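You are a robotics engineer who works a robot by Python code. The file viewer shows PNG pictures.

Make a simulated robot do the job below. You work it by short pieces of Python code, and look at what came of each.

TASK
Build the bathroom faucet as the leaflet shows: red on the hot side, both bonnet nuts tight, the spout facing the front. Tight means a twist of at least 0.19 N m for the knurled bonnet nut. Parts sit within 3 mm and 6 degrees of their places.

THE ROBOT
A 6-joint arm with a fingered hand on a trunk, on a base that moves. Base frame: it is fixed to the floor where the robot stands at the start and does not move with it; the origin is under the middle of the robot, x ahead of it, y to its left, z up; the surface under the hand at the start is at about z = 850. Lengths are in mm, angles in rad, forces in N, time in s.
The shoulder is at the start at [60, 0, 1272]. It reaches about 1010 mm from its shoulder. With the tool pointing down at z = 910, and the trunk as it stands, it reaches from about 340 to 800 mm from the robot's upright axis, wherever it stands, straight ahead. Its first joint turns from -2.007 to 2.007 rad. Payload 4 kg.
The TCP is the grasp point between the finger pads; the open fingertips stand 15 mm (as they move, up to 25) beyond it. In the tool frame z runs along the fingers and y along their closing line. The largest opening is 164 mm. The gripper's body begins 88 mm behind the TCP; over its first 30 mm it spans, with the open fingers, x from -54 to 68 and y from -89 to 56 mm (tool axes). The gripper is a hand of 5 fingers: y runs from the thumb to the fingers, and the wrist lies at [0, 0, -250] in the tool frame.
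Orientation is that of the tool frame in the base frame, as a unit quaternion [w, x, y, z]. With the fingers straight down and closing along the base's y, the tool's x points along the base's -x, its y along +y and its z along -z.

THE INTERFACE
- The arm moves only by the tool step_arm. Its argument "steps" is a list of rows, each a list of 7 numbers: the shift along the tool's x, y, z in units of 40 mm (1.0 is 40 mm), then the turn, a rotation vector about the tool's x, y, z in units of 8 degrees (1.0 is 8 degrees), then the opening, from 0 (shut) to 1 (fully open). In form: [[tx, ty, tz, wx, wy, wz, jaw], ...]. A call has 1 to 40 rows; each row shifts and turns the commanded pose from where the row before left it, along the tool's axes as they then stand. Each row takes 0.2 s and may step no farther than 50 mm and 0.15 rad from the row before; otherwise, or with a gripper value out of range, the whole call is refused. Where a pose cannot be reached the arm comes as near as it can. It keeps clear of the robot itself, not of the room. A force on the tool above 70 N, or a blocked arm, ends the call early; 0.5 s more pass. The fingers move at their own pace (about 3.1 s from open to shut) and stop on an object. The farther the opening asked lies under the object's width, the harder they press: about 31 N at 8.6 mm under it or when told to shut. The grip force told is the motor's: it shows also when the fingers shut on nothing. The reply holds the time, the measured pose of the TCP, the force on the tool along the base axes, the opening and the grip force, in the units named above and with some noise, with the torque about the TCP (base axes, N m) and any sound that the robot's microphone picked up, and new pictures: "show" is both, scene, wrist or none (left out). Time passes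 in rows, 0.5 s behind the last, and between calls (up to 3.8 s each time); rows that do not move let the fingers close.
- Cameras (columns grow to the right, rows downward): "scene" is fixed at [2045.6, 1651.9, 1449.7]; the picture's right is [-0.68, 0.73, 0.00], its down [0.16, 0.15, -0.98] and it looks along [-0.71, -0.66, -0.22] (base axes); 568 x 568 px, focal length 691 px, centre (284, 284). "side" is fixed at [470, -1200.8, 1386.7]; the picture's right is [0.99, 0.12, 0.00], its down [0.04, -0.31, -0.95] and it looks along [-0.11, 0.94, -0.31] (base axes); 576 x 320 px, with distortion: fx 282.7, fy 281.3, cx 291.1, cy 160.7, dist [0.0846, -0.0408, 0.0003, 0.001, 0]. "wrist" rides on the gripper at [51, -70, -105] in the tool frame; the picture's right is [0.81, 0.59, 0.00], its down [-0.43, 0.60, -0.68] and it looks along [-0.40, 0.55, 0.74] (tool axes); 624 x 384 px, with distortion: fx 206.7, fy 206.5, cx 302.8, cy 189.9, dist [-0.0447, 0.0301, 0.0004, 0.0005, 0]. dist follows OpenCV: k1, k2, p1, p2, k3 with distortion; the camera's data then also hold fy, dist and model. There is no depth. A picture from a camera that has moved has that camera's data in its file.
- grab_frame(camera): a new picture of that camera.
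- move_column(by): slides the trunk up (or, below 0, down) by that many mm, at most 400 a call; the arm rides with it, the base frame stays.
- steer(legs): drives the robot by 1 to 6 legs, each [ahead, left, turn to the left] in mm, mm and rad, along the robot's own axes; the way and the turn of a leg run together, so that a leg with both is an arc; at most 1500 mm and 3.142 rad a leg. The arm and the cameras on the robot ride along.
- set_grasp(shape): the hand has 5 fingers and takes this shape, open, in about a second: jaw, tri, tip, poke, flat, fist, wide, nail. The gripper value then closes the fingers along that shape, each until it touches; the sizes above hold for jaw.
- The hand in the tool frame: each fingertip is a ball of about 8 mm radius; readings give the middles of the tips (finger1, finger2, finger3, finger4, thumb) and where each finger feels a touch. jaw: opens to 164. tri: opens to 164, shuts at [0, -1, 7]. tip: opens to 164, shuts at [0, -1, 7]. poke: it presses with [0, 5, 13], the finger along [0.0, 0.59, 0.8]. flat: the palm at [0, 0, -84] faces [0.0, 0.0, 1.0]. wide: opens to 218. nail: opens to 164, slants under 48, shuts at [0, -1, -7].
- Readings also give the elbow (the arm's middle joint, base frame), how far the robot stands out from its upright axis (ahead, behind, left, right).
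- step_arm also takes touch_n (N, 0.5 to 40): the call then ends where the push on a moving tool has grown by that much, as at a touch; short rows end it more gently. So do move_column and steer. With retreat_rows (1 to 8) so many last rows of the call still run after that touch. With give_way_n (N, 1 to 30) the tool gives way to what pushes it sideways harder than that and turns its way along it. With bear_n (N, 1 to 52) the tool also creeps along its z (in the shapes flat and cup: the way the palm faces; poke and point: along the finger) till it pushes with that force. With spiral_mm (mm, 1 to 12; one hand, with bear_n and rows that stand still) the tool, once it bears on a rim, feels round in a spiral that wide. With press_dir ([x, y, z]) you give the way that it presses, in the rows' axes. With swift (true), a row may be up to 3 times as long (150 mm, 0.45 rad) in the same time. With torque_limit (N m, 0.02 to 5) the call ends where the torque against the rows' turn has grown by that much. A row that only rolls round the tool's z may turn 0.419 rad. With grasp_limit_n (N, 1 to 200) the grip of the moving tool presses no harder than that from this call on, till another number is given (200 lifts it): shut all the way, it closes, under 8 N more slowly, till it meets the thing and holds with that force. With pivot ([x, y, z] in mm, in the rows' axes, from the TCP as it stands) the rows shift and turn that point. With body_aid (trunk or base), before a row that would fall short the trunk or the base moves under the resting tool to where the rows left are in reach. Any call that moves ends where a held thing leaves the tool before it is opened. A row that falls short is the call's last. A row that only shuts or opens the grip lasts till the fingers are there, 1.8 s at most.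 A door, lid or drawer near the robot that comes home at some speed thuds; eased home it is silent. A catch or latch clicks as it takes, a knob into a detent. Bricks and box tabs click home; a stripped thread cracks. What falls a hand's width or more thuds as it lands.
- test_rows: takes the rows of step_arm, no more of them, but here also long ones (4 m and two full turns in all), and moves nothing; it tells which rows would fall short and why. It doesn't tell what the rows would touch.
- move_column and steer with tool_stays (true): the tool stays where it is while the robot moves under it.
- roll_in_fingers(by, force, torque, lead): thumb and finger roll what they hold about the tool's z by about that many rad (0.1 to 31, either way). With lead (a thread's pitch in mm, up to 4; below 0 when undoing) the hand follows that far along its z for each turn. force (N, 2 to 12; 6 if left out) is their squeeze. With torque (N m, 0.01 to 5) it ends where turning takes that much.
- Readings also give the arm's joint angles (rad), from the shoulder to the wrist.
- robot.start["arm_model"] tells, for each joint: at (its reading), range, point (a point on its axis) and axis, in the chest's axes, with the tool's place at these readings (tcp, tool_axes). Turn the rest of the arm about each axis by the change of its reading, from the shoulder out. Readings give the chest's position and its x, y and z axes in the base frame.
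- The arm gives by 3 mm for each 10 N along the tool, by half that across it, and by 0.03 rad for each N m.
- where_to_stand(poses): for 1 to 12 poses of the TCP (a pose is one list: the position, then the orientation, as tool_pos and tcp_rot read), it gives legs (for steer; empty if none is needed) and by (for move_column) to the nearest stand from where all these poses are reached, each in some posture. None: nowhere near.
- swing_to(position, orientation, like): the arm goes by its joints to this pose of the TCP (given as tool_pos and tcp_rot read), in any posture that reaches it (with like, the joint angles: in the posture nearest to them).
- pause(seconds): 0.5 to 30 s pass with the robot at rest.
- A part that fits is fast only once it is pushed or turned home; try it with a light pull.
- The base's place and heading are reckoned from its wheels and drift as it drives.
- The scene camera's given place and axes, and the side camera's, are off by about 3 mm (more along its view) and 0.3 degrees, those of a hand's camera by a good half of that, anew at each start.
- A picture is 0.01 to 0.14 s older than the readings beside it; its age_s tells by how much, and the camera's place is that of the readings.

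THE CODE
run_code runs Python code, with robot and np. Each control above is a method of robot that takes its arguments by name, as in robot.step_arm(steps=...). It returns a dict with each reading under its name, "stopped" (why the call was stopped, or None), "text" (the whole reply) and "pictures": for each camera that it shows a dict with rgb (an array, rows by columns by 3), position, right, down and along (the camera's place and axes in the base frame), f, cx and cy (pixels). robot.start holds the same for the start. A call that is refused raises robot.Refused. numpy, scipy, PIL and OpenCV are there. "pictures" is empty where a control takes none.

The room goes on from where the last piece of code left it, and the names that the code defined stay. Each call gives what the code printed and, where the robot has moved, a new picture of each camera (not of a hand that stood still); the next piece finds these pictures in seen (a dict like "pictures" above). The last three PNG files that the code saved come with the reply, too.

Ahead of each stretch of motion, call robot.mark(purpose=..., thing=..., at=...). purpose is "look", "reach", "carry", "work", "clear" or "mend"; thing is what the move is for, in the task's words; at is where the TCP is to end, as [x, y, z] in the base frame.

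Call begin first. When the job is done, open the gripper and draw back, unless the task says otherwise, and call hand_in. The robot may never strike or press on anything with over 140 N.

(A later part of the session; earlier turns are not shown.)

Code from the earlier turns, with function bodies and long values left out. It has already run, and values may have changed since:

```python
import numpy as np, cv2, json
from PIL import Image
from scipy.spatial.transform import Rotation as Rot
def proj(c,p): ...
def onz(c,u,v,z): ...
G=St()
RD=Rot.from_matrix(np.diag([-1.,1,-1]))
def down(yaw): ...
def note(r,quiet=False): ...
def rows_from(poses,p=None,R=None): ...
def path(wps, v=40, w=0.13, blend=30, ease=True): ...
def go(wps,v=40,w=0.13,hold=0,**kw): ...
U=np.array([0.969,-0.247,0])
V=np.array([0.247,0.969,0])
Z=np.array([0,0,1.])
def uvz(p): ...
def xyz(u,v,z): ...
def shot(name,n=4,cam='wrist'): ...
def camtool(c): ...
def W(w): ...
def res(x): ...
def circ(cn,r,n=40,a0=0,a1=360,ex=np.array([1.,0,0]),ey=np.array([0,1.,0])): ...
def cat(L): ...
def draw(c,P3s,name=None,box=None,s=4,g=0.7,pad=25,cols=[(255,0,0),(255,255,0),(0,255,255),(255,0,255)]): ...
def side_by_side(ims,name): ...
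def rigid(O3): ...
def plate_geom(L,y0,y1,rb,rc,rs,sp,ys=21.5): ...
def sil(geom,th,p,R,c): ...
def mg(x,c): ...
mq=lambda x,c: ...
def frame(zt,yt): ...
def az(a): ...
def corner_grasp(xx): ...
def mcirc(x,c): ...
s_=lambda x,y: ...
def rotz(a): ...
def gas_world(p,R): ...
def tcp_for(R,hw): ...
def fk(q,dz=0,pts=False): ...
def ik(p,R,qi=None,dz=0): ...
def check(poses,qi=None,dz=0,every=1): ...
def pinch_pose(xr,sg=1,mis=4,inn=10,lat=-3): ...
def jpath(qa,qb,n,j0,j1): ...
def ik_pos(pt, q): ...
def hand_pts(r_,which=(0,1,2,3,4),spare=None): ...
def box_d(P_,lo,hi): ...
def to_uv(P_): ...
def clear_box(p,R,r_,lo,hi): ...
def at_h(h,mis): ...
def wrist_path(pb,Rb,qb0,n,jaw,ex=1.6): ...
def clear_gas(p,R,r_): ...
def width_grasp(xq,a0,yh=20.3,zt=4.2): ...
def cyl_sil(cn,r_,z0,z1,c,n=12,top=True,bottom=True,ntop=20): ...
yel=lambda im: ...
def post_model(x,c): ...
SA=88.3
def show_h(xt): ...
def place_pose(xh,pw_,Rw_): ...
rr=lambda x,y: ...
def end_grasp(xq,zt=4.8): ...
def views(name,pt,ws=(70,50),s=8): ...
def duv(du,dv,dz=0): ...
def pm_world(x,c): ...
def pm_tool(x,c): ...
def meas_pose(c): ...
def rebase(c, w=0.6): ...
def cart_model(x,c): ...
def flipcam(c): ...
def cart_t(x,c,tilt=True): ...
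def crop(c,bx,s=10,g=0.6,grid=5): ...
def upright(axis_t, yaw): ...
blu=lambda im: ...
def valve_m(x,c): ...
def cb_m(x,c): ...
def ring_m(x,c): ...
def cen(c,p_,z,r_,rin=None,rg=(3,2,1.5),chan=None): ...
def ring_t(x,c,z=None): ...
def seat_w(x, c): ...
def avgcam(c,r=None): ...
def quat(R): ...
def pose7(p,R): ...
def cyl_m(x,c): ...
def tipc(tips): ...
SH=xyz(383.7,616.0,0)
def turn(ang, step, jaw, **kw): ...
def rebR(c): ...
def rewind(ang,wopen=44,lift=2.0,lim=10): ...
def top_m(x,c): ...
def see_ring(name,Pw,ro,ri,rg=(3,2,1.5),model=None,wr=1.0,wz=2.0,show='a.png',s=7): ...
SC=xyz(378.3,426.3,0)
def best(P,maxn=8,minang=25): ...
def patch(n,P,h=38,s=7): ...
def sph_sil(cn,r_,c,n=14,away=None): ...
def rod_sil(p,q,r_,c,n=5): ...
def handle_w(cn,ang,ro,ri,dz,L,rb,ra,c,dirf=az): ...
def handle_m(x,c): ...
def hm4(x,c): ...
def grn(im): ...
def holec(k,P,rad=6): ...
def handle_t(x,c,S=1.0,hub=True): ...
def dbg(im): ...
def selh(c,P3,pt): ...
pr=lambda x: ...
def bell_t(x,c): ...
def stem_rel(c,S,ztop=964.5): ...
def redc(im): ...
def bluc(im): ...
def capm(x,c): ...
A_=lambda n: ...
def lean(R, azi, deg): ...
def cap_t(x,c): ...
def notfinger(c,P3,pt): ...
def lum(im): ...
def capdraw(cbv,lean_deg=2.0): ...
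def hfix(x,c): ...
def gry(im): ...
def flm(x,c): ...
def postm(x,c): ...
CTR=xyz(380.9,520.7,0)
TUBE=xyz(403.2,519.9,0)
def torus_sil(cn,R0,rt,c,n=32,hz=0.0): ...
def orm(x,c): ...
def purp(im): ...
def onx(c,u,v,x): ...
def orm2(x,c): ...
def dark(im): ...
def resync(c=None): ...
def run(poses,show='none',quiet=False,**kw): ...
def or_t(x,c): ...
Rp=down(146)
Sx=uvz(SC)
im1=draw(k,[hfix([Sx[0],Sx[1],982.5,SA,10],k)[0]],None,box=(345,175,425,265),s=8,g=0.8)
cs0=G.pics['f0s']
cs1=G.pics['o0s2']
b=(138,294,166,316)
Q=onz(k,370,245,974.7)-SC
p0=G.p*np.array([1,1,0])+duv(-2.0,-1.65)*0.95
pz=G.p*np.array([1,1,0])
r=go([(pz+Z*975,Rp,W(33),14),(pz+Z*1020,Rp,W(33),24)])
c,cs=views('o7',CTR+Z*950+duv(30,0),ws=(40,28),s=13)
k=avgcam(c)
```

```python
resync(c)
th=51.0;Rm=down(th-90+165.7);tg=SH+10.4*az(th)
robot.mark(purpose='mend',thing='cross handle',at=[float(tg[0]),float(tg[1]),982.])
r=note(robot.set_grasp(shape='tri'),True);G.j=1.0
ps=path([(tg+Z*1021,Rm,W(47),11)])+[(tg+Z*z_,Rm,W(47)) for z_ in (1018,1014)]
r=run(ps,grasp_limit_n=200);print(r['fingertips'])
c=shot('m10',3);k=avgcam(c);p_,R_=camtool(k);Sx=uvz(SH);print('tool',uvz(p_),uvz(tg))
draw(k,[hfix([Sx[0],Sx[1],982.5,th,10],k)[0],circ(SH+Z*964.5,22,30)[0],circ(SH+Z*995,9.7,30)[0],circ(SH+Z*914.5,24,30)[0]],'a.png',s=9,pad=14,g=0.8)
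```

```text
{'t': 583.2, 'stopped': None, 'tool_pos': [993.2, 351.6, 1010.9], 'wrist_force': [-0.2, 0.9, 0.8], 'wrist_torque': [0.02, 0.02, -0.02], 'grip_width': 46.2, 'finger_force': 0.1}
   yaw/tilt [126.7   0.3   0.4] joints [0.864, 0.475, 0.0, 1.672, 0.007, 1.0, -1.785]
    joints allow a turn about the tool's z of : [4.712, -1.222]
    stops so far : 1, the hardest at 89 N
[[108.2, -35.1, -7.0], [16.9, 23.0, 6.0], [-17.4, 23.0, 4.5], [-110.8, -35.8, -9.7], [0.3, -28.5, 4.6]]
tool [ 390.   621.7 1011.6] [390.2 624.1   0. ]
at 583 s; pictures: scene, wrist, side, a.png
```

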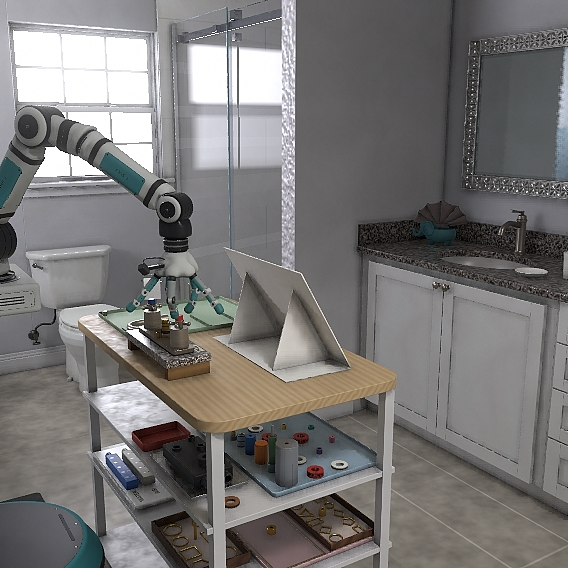

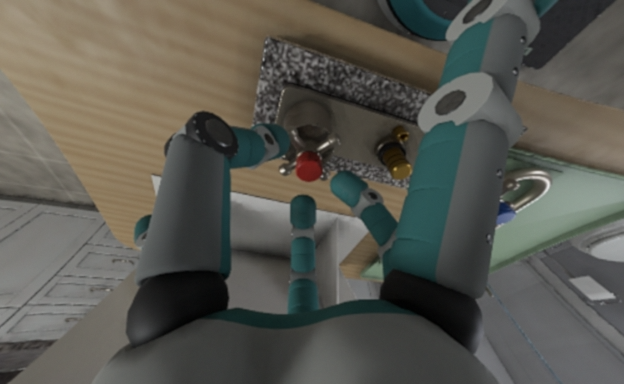

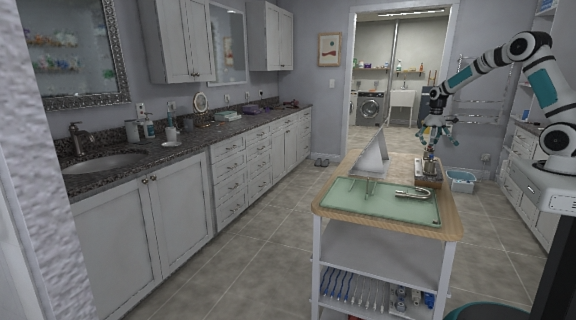

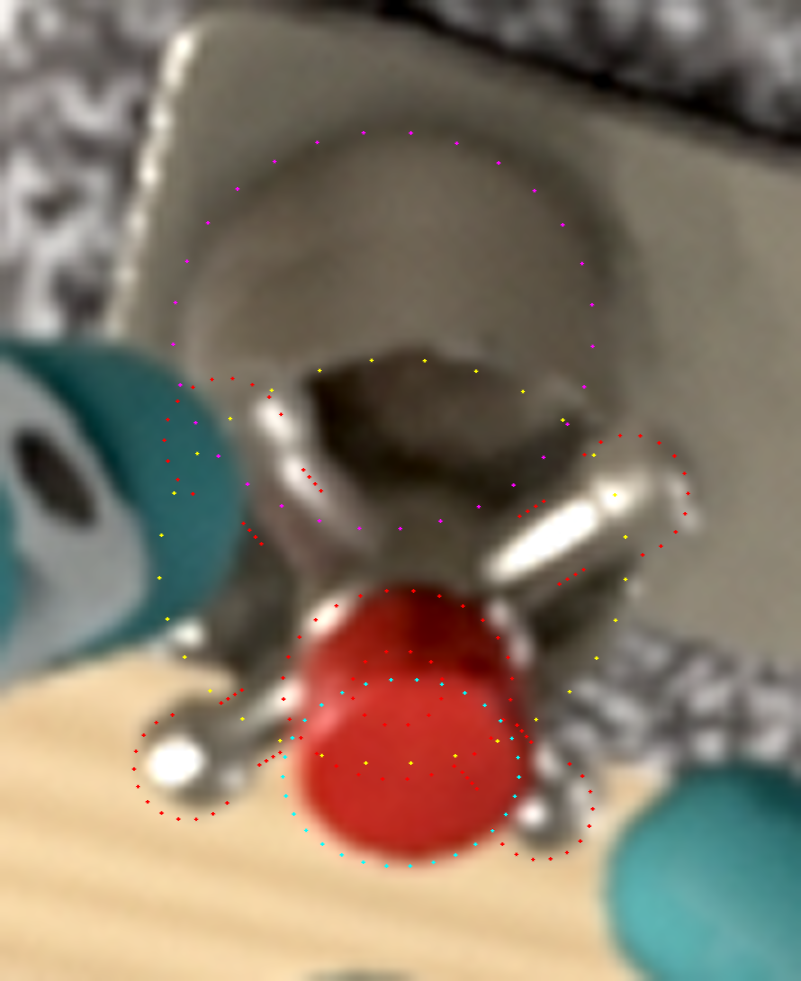

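```python
resync(c)
SHm=SH+duv(0.8,-0.7);tg=SHm+10.4*az(th)
r=go([(tg+Z*1000,Rm,W(47),8),(tg+Z*982.5,Rm,W(47),5)],touch_n=3)
assert not r['stopped']
r=run([(G.p.copy(),G.R,0)]*2,grasp_limit_n=8)
c=shot('m11',3);k=avgcam(c);p_,R_=camtool(k);print('tool',uvz(p_),r['fingertips'])
Image.fromarray(crop(c,(265,135,365,225),s=9,g=0.8,grid=10)).save('a.png')
```

```text
{'t': 585.0, 'stopped': None, 'tool_pos': [994.5, 353.4, 983.6], 'wrist_force': [-0.1, -0.3, -0.7], 'wrist_torque': [0.01, 0.03, 0.0], 'grip_width': 44.7, 'finger_force': 0.1}
   yaw/tilt [126.5  -0.2  -0.2] joints [0.864, 0.51, 0.0, 1.696, 0.0, 0.93, -1.782]
    joints allow a turn about the tool's z of : [4.712, -1.222]
    stops so far : 1, the hardest at 89 N
{'t': 586.5, 'stopped': None, 'tool_pos': [994.6, 353.6, 983.4], 'wrist_force': [1.2, 0.4, 0.1], 'wrist_torque': [0.0, -0.01, 0.0], 'grip_width': 32.4, 'finger_force': 7.7}
   yaw/tilt [126.5  -0.2  -0.2] joints [0.864, 0.51, 0.0, 1.696, 0.0, 0.93, -1.782]
    mean force : [0.01, 0.04, 0.63]
    touch : [None, [11.4, 14.2, 8.5], [-11.2, 13.6, 7.6], None, [0.2, -19.0, 7.6]]
    joints allow a turn about the tool's z of : [4.712, -1.222]
    stops so far : 1, the hardest at 89 N
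tool [389.7 623.8 983.5] [[100.8, -33.3, -0.4], [14.1, 19.9, 6.6], [-13.7, 19.2, 6.1], [-101.6, -33.7, -1.9], [-0.1, -23.4, 6.9]]
at 586 s; pictures: scene, wrist, side, a.png
```

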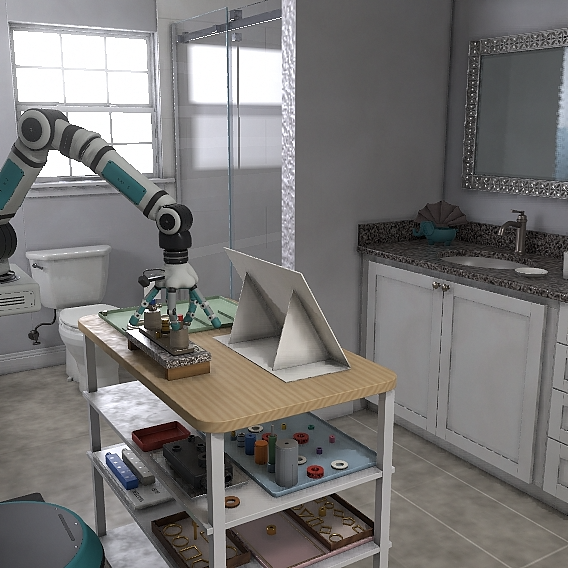

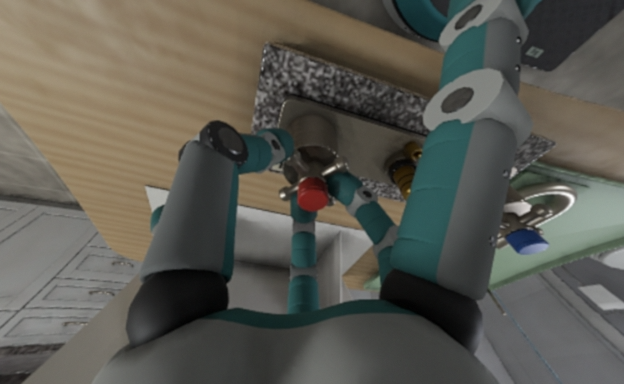

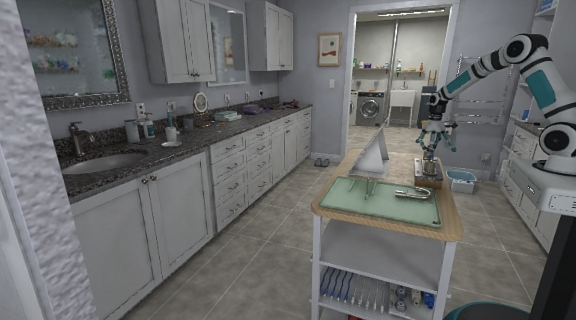

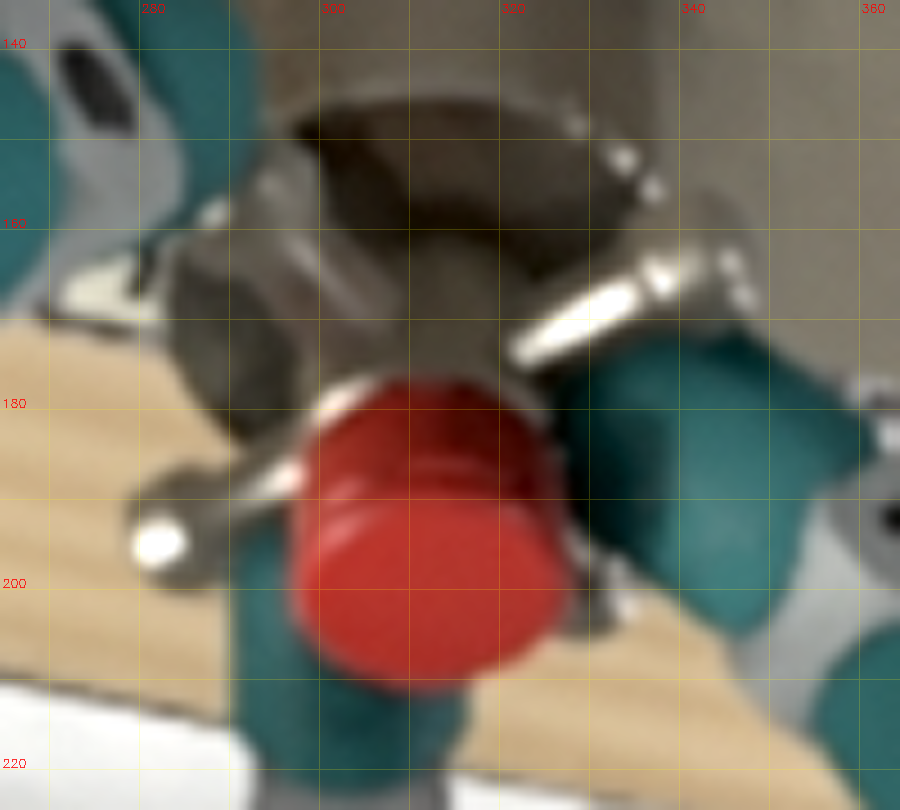

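```python
resync(c)
piv=G.p+G.R.apply([0.6,10.8,0]);y0=(G.R*RD.inv()).as_euler('ZYX',degrees=True)[0];dang=164.0-y0;print(y0,dang)
fr=np.cumsum([.5,1,1,1,1,1,.6,.3]);fr=fr/fr[-1]
ps=[]
for f in fr:
    Rz=Rot.from_euler('z',dang*f,degrees=True);ps.append((piv+Rz.apply(G.p-piv),Rz*G.R,0))
r=run(ps,torque_limit=0.25)
c=shot('m12',3);k=avgcam(c);p_,R_=camtool(k);print('tool',uvz(p_),r['fingertips'])
Sx=uvz(SH)
draw(k,[hfix([Sx[0],Sx[1],982.5,SA,10],k)[0],circ(SH+Z*964.5,22,30)[0],circ(SH+Z*995,9.7,30)[0]],'a.png',s=9,pad=14,g=0.8)
```

```text
126.52610103464173 37.47389896535827
{'t': 588.5, 'stopped': None, 'tool_pos': [989.7, 356.6, 984.4], 'wrist_force': [-0.4, -0.4, 2.9], 'wrist_torque': [-0.01, -0.03, -0.05], 'grip_width': 32.7, 'finger_force': 7.9}
   yaw/tilt [164.3  -0.1   0. ] joints [0.859, 0.529, 0.0, 1.669, 0.003, 0.944, -2.438]
    touch : [None, [13.1, 14.2, 8.1], [-12.7, 13.0, 7.5], None, [-0.2, -18.5, 8.1]]
    joints allow a turn about the tool's z of : [5.411, -0.524]
    stops so far : 1, the hardest at 89 N
tool [382.9 626.1 983.8] [[88.9, -29.2, 5.0], [13.5, 19.1, 5.3], [-13.3, 19.5, 6.0], [-88.4, -29.2, 4.7], [-0.1, -23.4, 6.9]]
at 588 s; pictures: scene, wrist, side, a.png
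```

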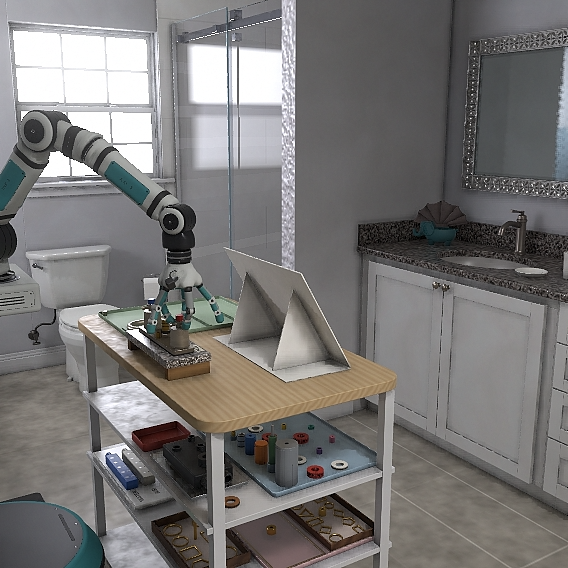

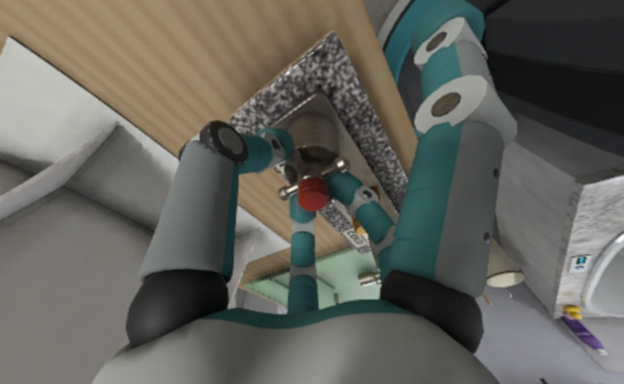

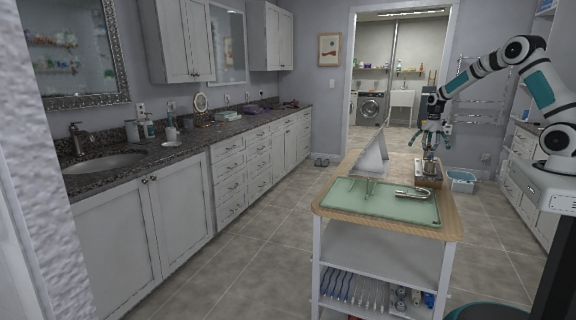

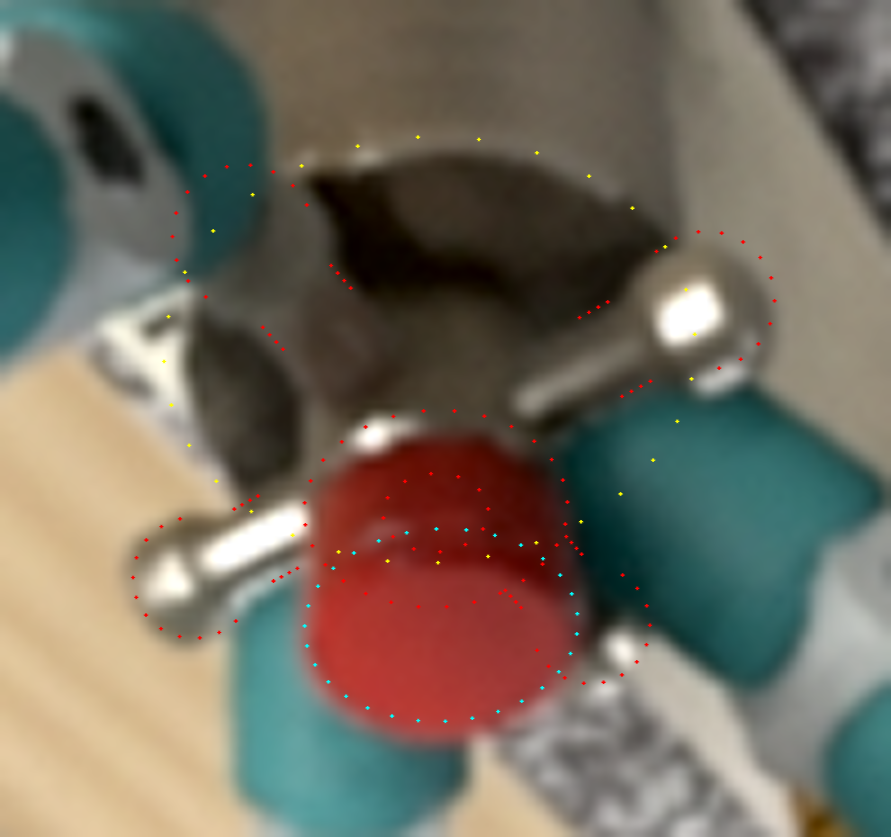

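```python
robot.mark(purpose='clear',thing='cross handle',at=[float(G.p[0]),float(G.p[1]),1020.])
r=run([(G.p.copy(),G.R,W(47))],grasp_limit_n=200,quiet=True);print(r['grip_width'],r.get('touch'),r['wrist_force'],uvz(r['tool_pos']))
cm=shot('m13',3)
L1=G.pics['leaf1'];L2=G.pics['leaf2']
Image.fromarray(crop(L1,(150,0,624,330),s=3,g=1.0,grid=50)[::-1,::-1].copy()).save('a.png')
Image.fromarray(crop(L2,(205,40,460,205),s=6,g=1.0,grid=50)[::-1,::-1].copy()).save('b.png')
```

```text
46.4 None [0.7, 0.0, 0.5] [382.7 626.6 983.6]
at 590 s; pictures: scene, wrist, side, a.png, b.png
```

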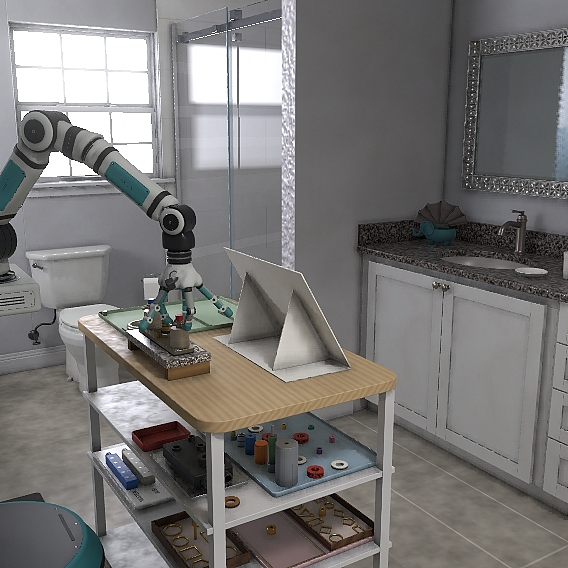

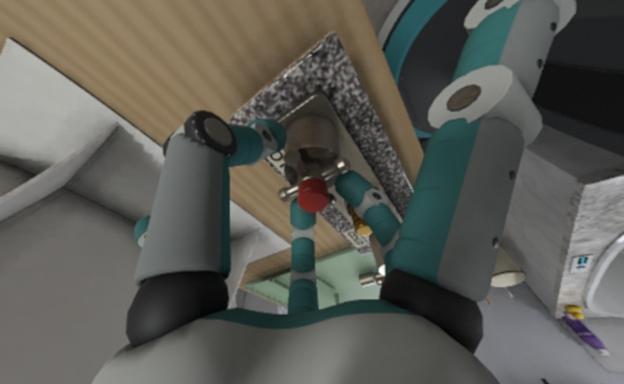

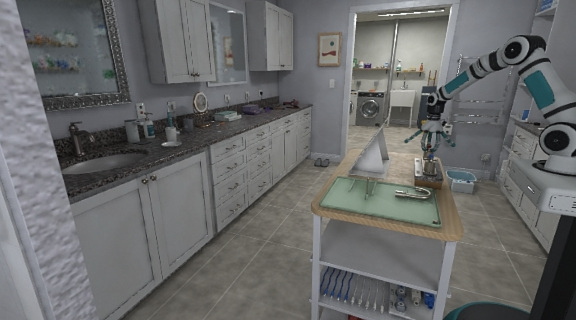

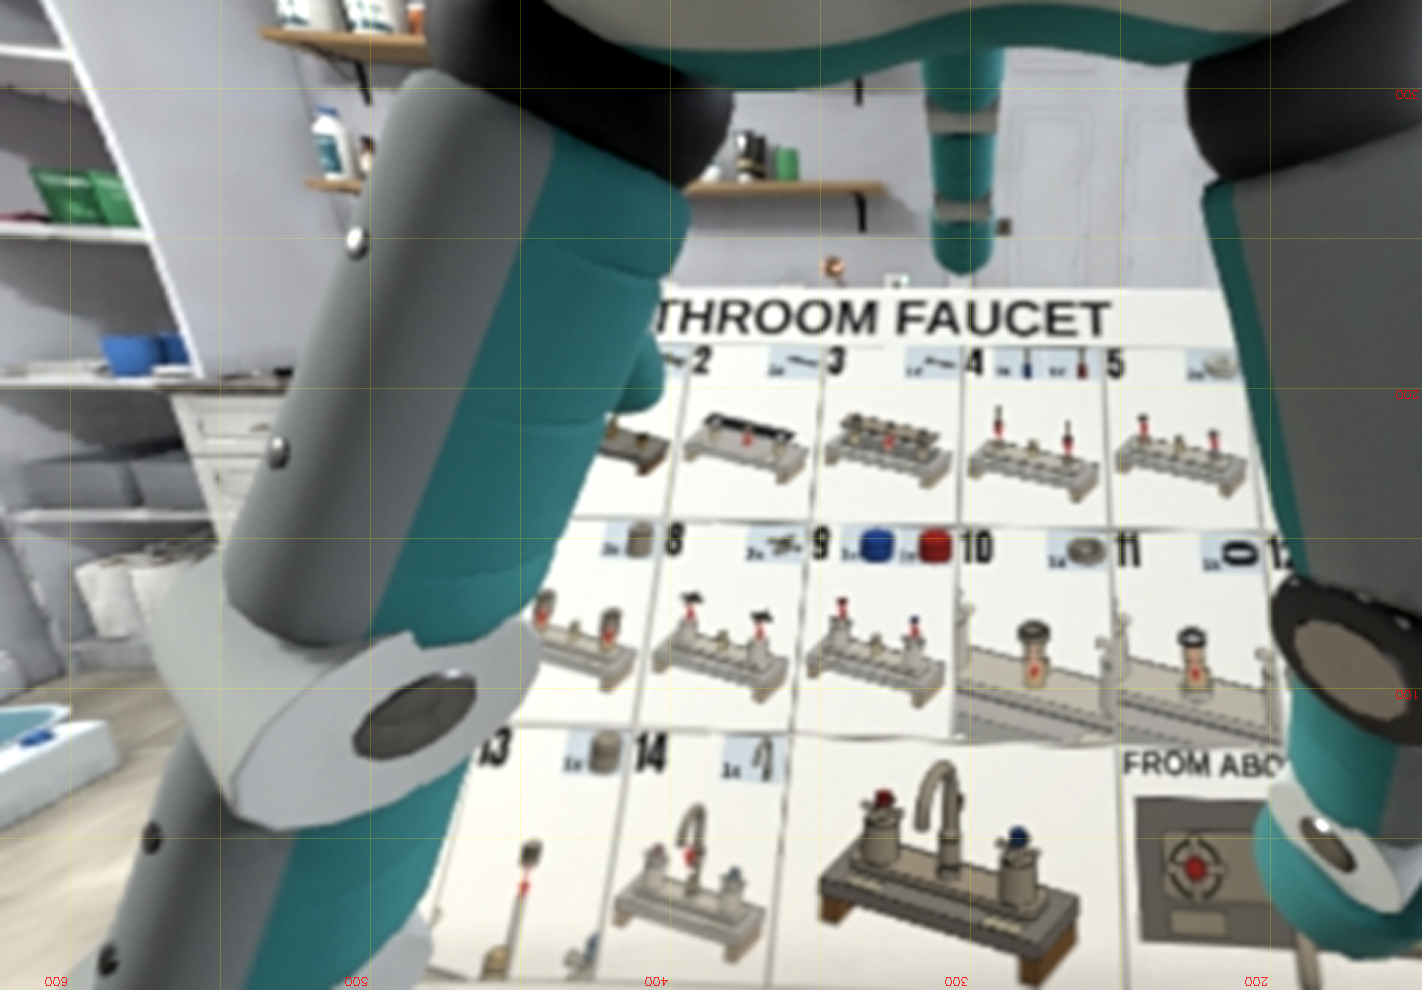

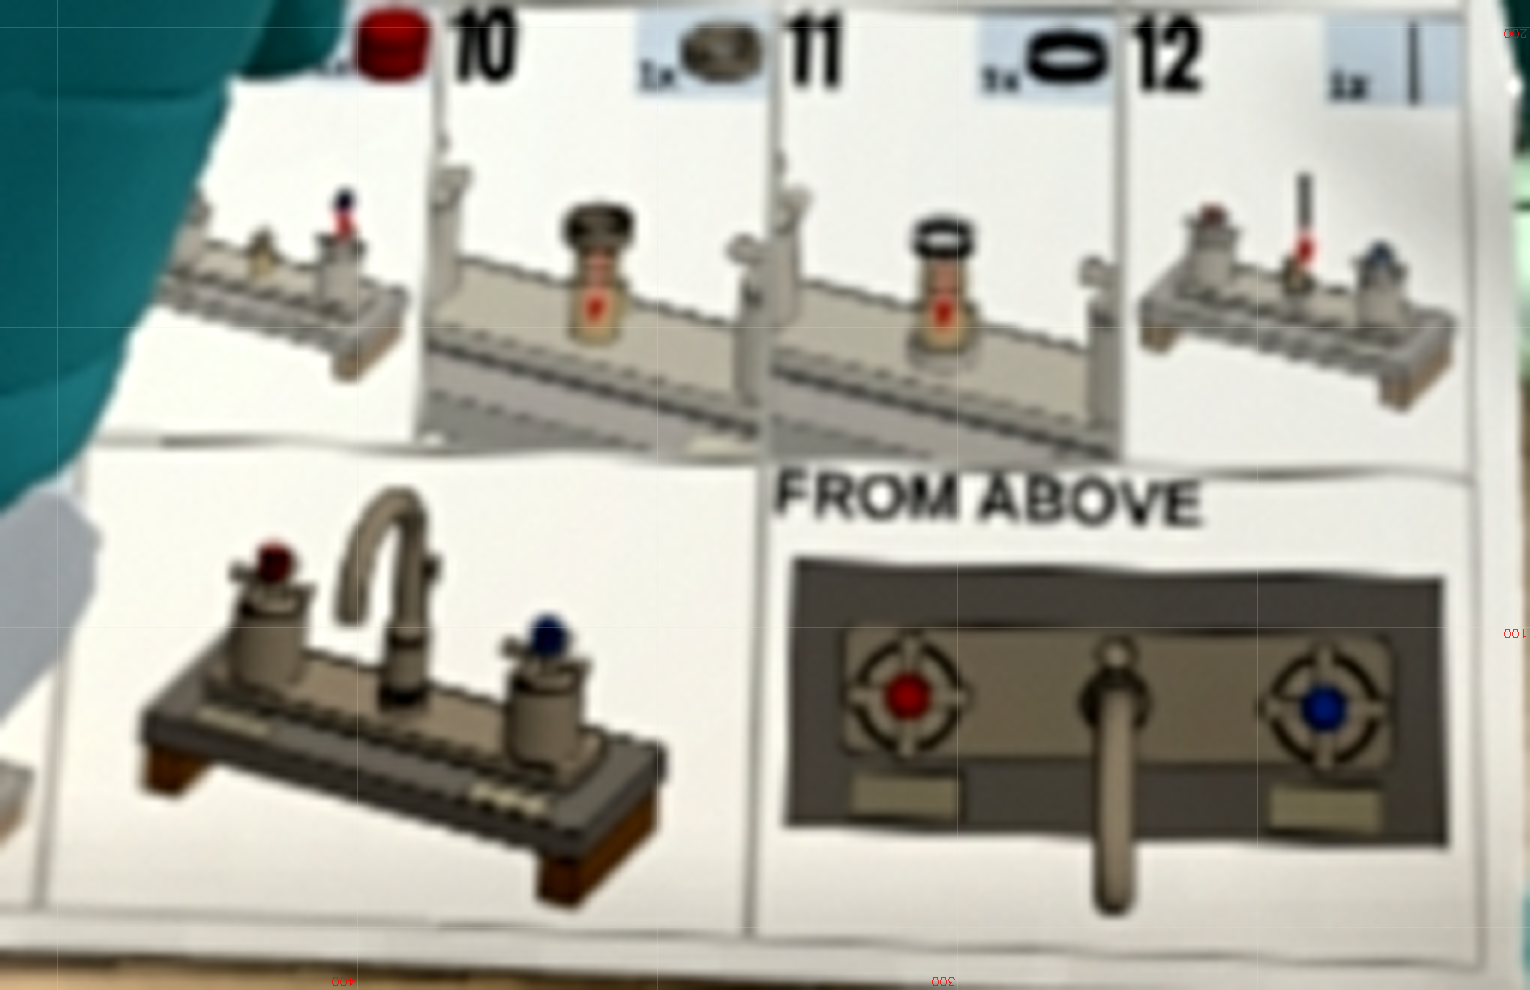

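```python
resync(cm);pz=G.p*np.array([1,1,0])
RD0=xyz(127.5,132.4,0);Rr_=down(73.7)
robot.mark(purpose='reach',thing='lift rod',at=[float(RD0[0]),float(RD0[1]),934.])
ps=path([(pz+Z*1020,G.R,W(47),18),(xyz(300,380,1022),down(120),W(35)),(RD0+duv(12,18,992),Rr_,W(24)),(RD0+Z*978,Rr_,W(24),16),(RD0+Z*946,Rr_,W(24),14)])
print(len(ps),robot.test_rows(steps=rows_from(ps))['text'][:60])
r=run(ps)
c,cs=views('r20',SH+Z*975+duv(30,0),ws=(45,30),s=12)
k=avgcam(c);p_,R_=camtool(k);print('tool',uvz(p_),r['fingertips'])
draw(k,[cyl_sil(RD0,2.7,880,953.6,k,n=14,bottom=False)[0],circ(RD0+Z*880,6,20)[0]],'c.png',s=9,pad=14,g=0.8)
```

```text
21 every row is in reach
fingertips at the last pose, as now be
{'t': 594.6, 'stopped': None, 'tool_pos': [620.8, -60.0, 943.9], 'wrist_force': [0.0, 0.8, -0.7], 'wrist_torque': [0.02, 0.02, -0.01], 'grip_width': 23.4, 'finger_force': 0.0}
   yaw/tilt [74.2 -0.4 -0. ] joints [-0.127, 0.702, 0.0, 1.487, -0.005, 0.949, 0.129]
    joints allow a turn about the tool's z of : [2.793, -3.142]
    stops so far : 1, the hardest at 89 N
tool [129.7 130.9 944.4] [[112.0, -36.8, -10.7], [11.3, 15.7, 7.0], [-12.7, 15.9, 6.7], [-111.6, -35.5, -10.2], [-0.6, -20.0, 6.6]]
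at 595 s; pictures: scene, wrist, side, a.png, b.png, c.png
```

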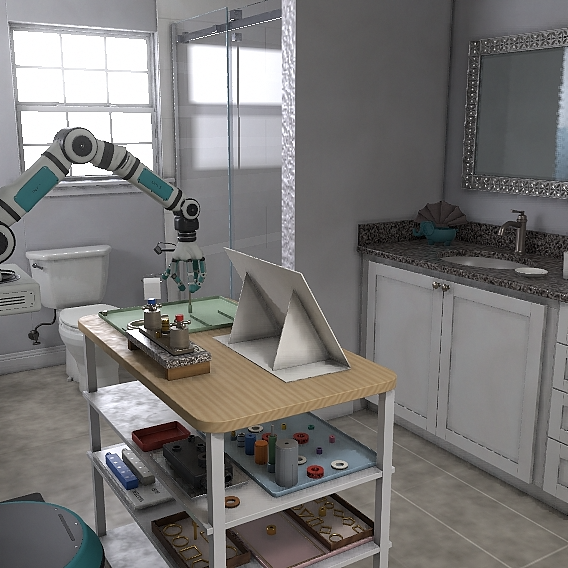

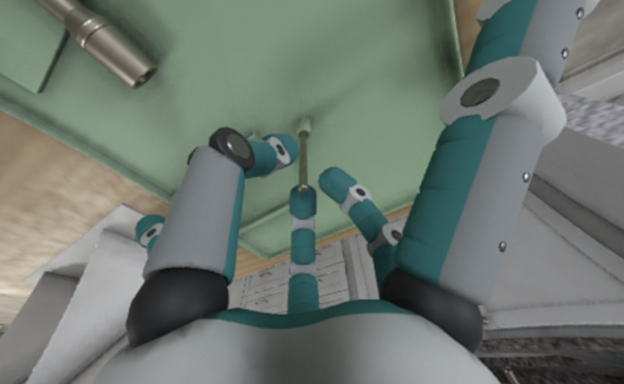

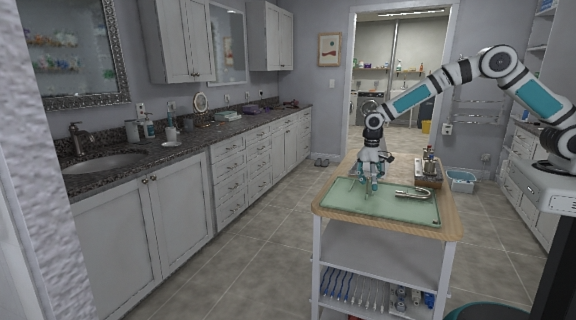

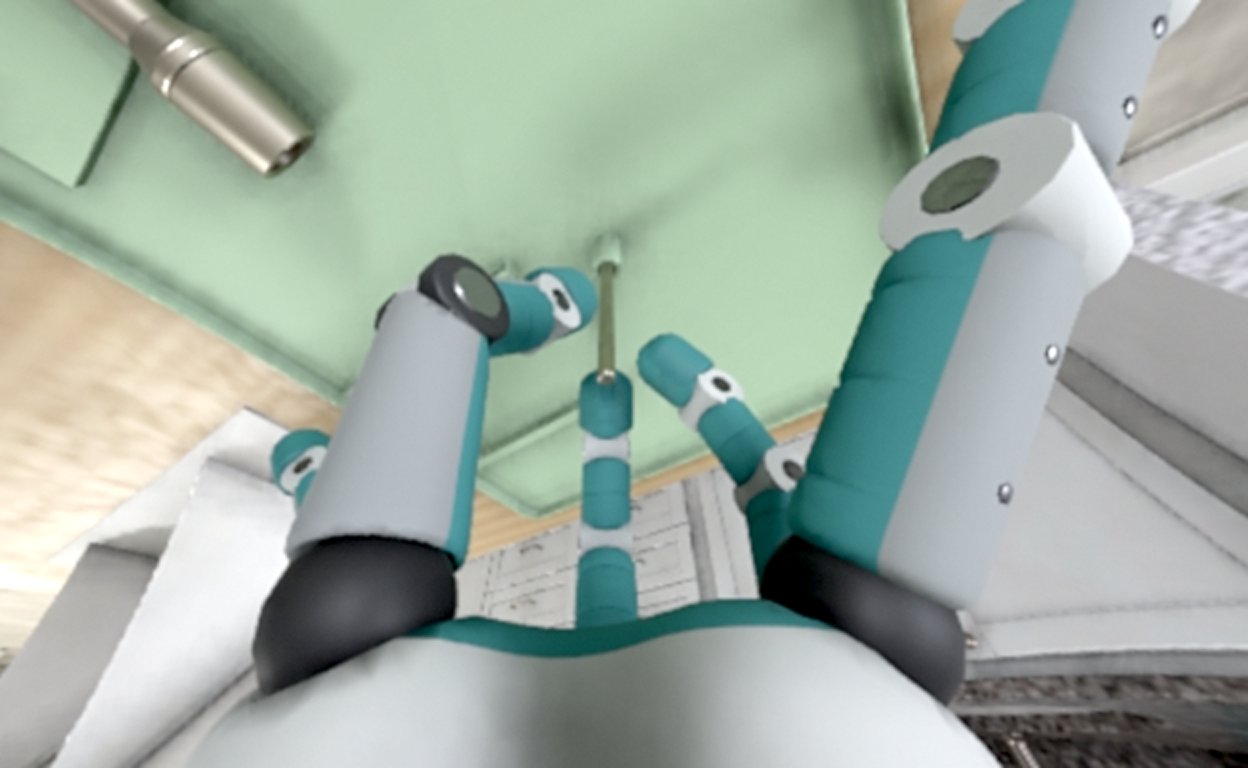

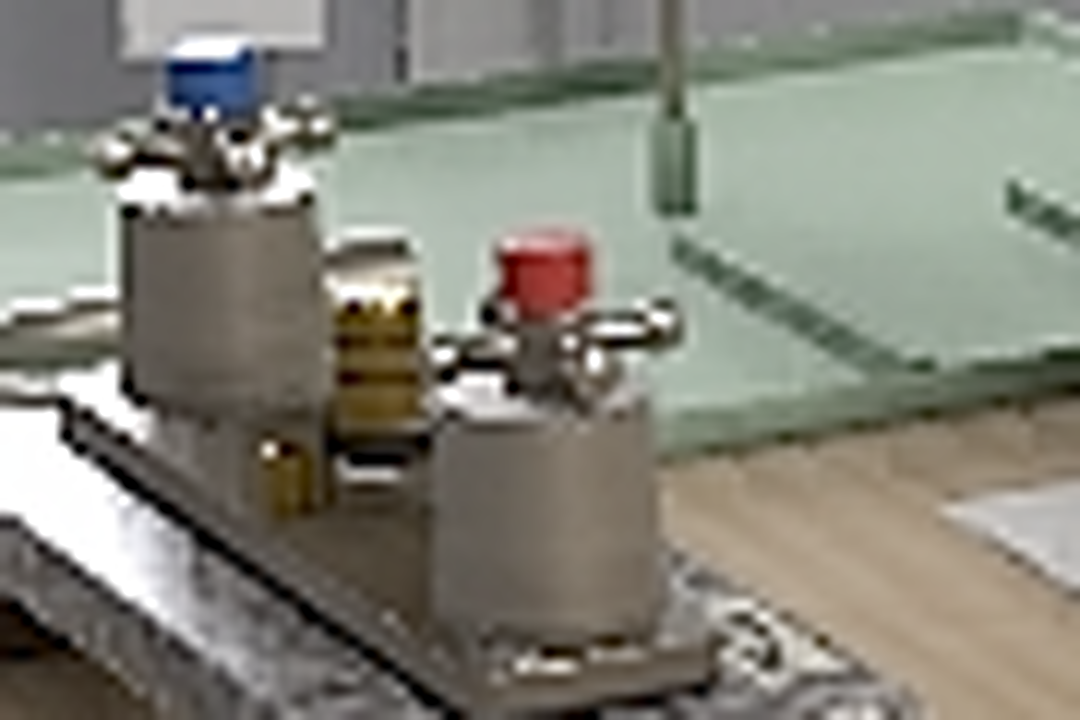

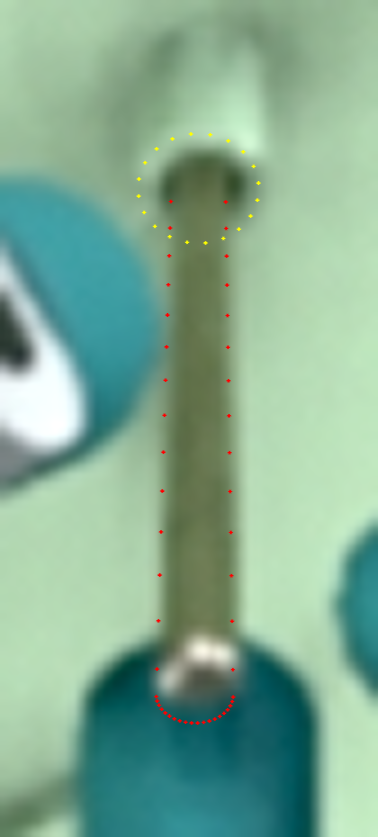

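```python
resync(c)
tg=xyz(128.0,131.6,934.5)
r=go([(tg,Rr_,W(20),4)],touch_n=3)
r=run([(G.p.copy(),G.R,0)]*3,grasp_limit_n=14);print(r['fingertips'])
c=shot('r21',3);k=avgcam(c);p_,R_=camtool(k);print('tool',uvz(p_))
draw(k,[cyl_sil(p_,2.7,880,953.6,k,n=14,bottom=False)[0],circ(RD0+Z*880,6,20)[0]],'a.png',s=9,pad=22,g=0.8)
```

```text
{'t': 596.6, 'stopped': None, 'tool_pos': [620.7, -57.8, 935.8], 'wrist_force': [0.8, 0.8, -0.8], 'wrist_torque': [-0.01, -0.01, -0.01], 'grip_width': 21.3, 'finger_force': 0.1}
   yaw/tilt [73.6  0.3 -0. ] joints [-0.12, 0.717, 0.0, 1.484, 0.007, 0.939, 0.124]
    joints allow a turn about the tool's z of : [2.793, -3.142]
    stops so far : 1, the hardest at 89 N
{'t': 598.3, 'stopped': None, 'tool_pos': [620.7, -57.9, 935.6], 'wrist_force': [0.4, 0.9, 0.2], 'wrist_torque': [0.01, 0.02, -0.01], 'grip_width': 2.9, 'finger_force': 13.8}
   yaw/tilt [73.6  0.3 -0. ] joints [-0.12, 0.719, 0.0, 1.485, 0.007, 0.937, 0.124]
    mean force : [-0.16, 0.03, 0.2]
    touch : [None, [3.4, 2.6, 6.1], [-1.7, 2.4, 6.3], None, [0.3, -2.2, 5.7]]
    joints allow a turn about the tool's z of : [2.793, -3.142]
    stops so far : 1, the hardest at 89 N
[[99.9, -32.7, 0.3], [6.1, 8.5, 6.5], [-4.9, 7.3, 6.5], [-101.9, -32.3, -2.4], [0.7, -7.1, 5.8]]
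tool [129.4 132.5 935.5]
at 598 s; pictures: scene, wrist, side, a.png
```

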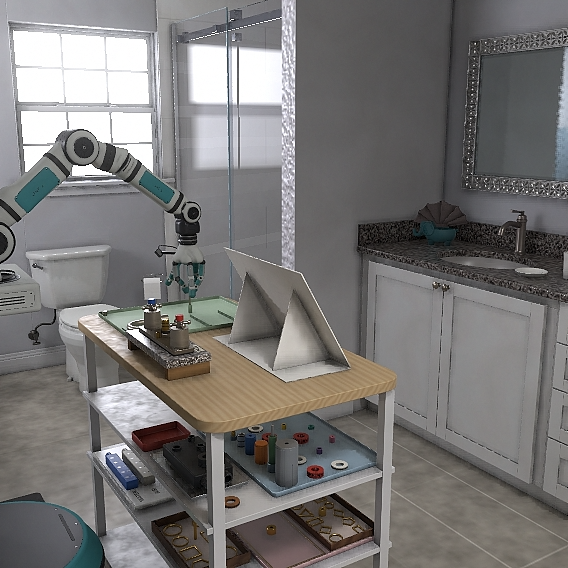

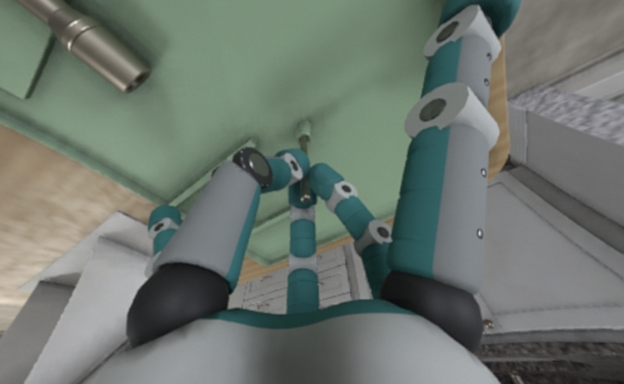

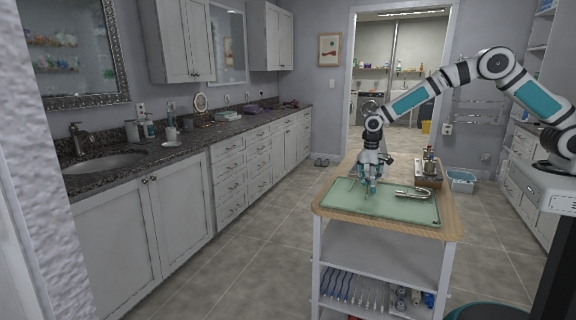

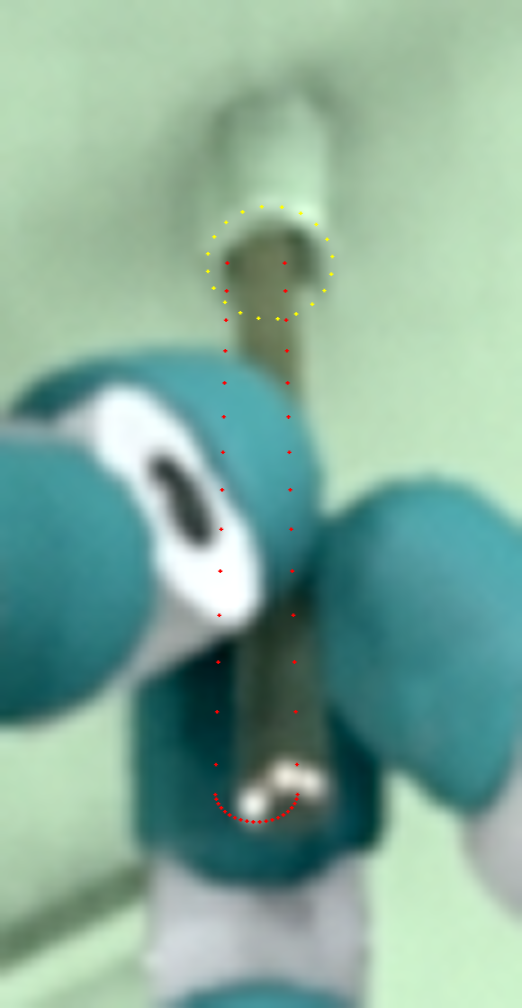

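```python
resync(c)
robot.mark(purpose='carry',thing='lift rod',at=[float(TUBE[0]),float(TUBE[1]),985.])
r=go([(G.p+Z*14,Rr_,0,7),(G.p+Z*48,Rr_,0,12)])
c=shot('r22',3);k=avgcam(c);p_,R_=camtool(k);f_=flipcam(c);print('tool',uvz(p_),r['fingertips'])
side_by_side([crop(G.pics['r21'],(285,100,325,210),s=9,g=0.8),crop(c,(285,100,325,210),s=9,g=0.8)],'a.png')
print([proj(f_,[0,0,-z_]).round(1) for z_ in (81.5,50,6,-18.5)])
```

```text
{'t': 600.0, 'stopped': None, 'tool_pos': [620.4, -58.2, 983.4], 'wrist_force': [-0.6, 0.3, -0.2], 'wrist_torque': [0.02, -0.01, -0.04], 'grip_width': 2.9, 'finger_force': 13.9}
   yaw/tilt [73.6  0.   0.2] joints [-0.122, 0.649, 0.0, 1.468, 0.0, 1.018, 0.131]
    touch : [None, [2.8, 2.2, 6.3], [-0.6, 3.3, 6.6], None, [1.9, -1.7, 6.1]]
    joints allow a turn about the tool's z of : [2.793, -3.142]
    stops so far : 1, the hardest at 89 N
tool [128.2 132.  984. ] [[94.5, -31.0, 3.2], [6.1, 8.5, 6.5], [-5.1, 6.0, 6.0], [-88.6, -28.6, 5.3], [0.7, -7.1, 5.8]]
[array([302.2, 123.8]), array([302.1, 140.2]), array([302. , 172.6]), array([301.9, 198.2])]
at 600 s; pictures: scene, wrist, side, a.png
```

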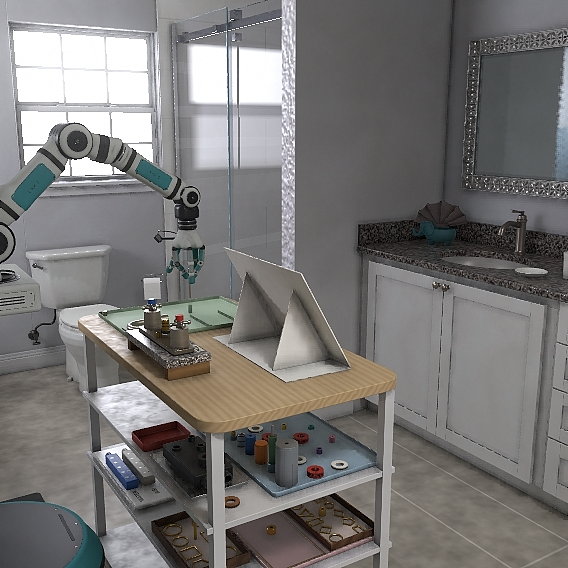

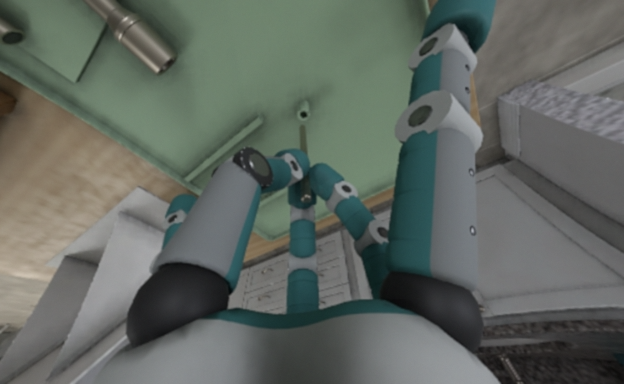

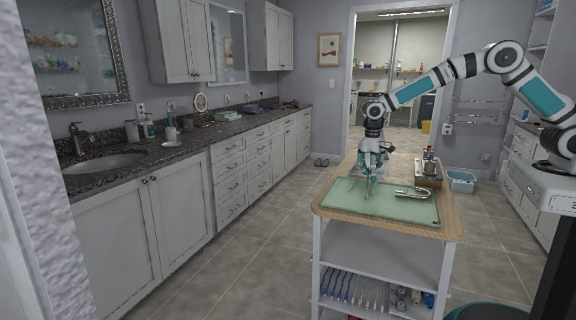

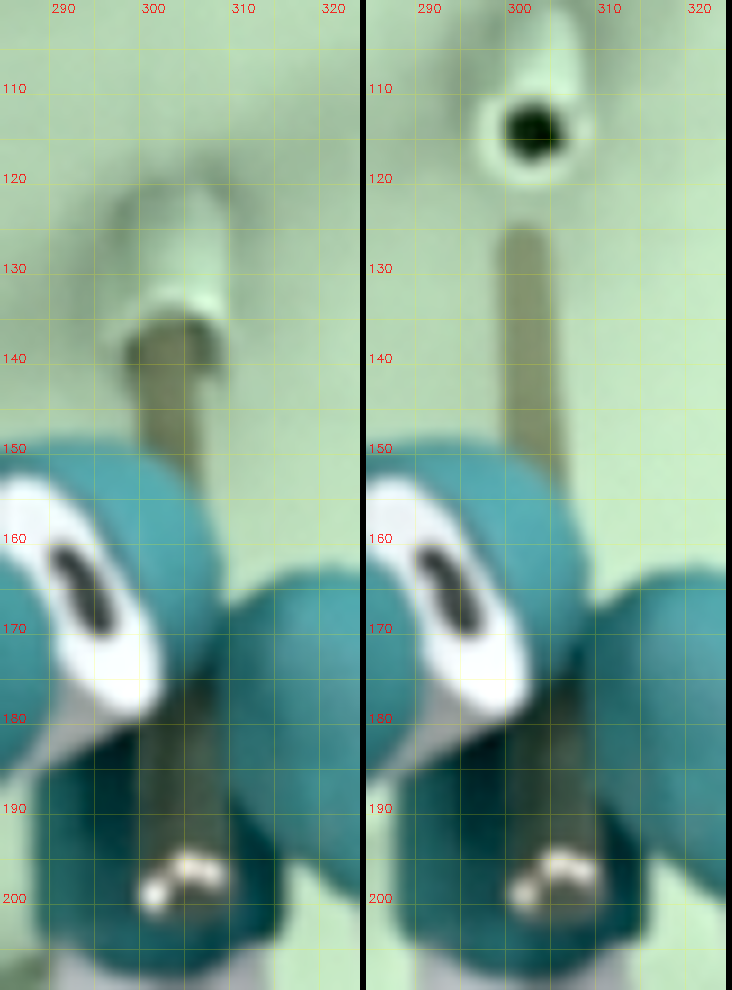

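```python
axr=np.array([-0.031,0.003,1.]);rbt=np.array([-1.42,1.44,79.5])
Rq=upright(axr,73.7)
TB=xyz(403.0,520.4,0)
tgp=TB-Rq.apply(rbt)*np.array([1,1,0]);print(uvz(tgp))
ps=path([(xyz(170,200,1020),Rq,0),(xyz(310,420,1053),Rq,0),(xyz(368,507,1053),Rq,0),(tgp+Z*1047,Rq,0,20),(tgp+Z*1023,Rq,0,10)])
print(len(ps),robot.test_rows(steps=rows_from(ps))['text'][:60])
r=run(ps)
c=shot('r23',4);cs=shot('r23s',8,'scene');k=avgcam(c);p_,R_=camtool(k);f_=flipcam(c);print('tool',uvz(p_),'rod bottom',uvz(p_+R_.apply(rbt)))
im1=draw(k,[circ(p_+R_.apply(rbt),2.75,12)[0],cat([circ(TB+Z*930,5.5,16),circ(TB+Z*930,3.2,12)])[0],postm([380.9,520.7,9.5,961.5],k)[0]],None,box=(275,95,330,165),s=13,g=0.7)
q=proj(cs,TB+Z*950+duv(30,0))
im2=crop(cs,(int(q[0]-14),int(q[1]-28),int(q[0]+16),int(q[1]+18)),s=20,g=0.7)
side_by_side([im1,im2],'a.png')
```

```text
[404.2 521.4   0. ]
17 every row is in reach
fingertips at the last pose, as now be
{'t': 604.5, 'stopped': None, 'tool_pos': [982.4, 249.6, 1024.6], 'wrist_force': [1.5, -0.5, 0.0], 'wrist_torque': [0.0, 0.02, 0.02], 'grip_width': 3.2, 'finger_force': 13.6}
   yaw/tilt [73.6  1.3 -0. ] joints [0.759, 0.255, 0.0, 1.958, 0.023, 0.946, -0.764]
    touch : [None, [3.0, 3.4, 6.4], [-0.9, 2.6, 5.9], None, [0.7, -1.9, 6.0]]
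    joints allow a turn about the tool's z of : [3.665, -2.094]
    stops so far : 1, the hardest at 89 N
tool [ 404.1  520.  1024.5] rod bottom [402.8 519.6 945. ]
at 605 s; pictures: scene, wrist, side, a.png
```

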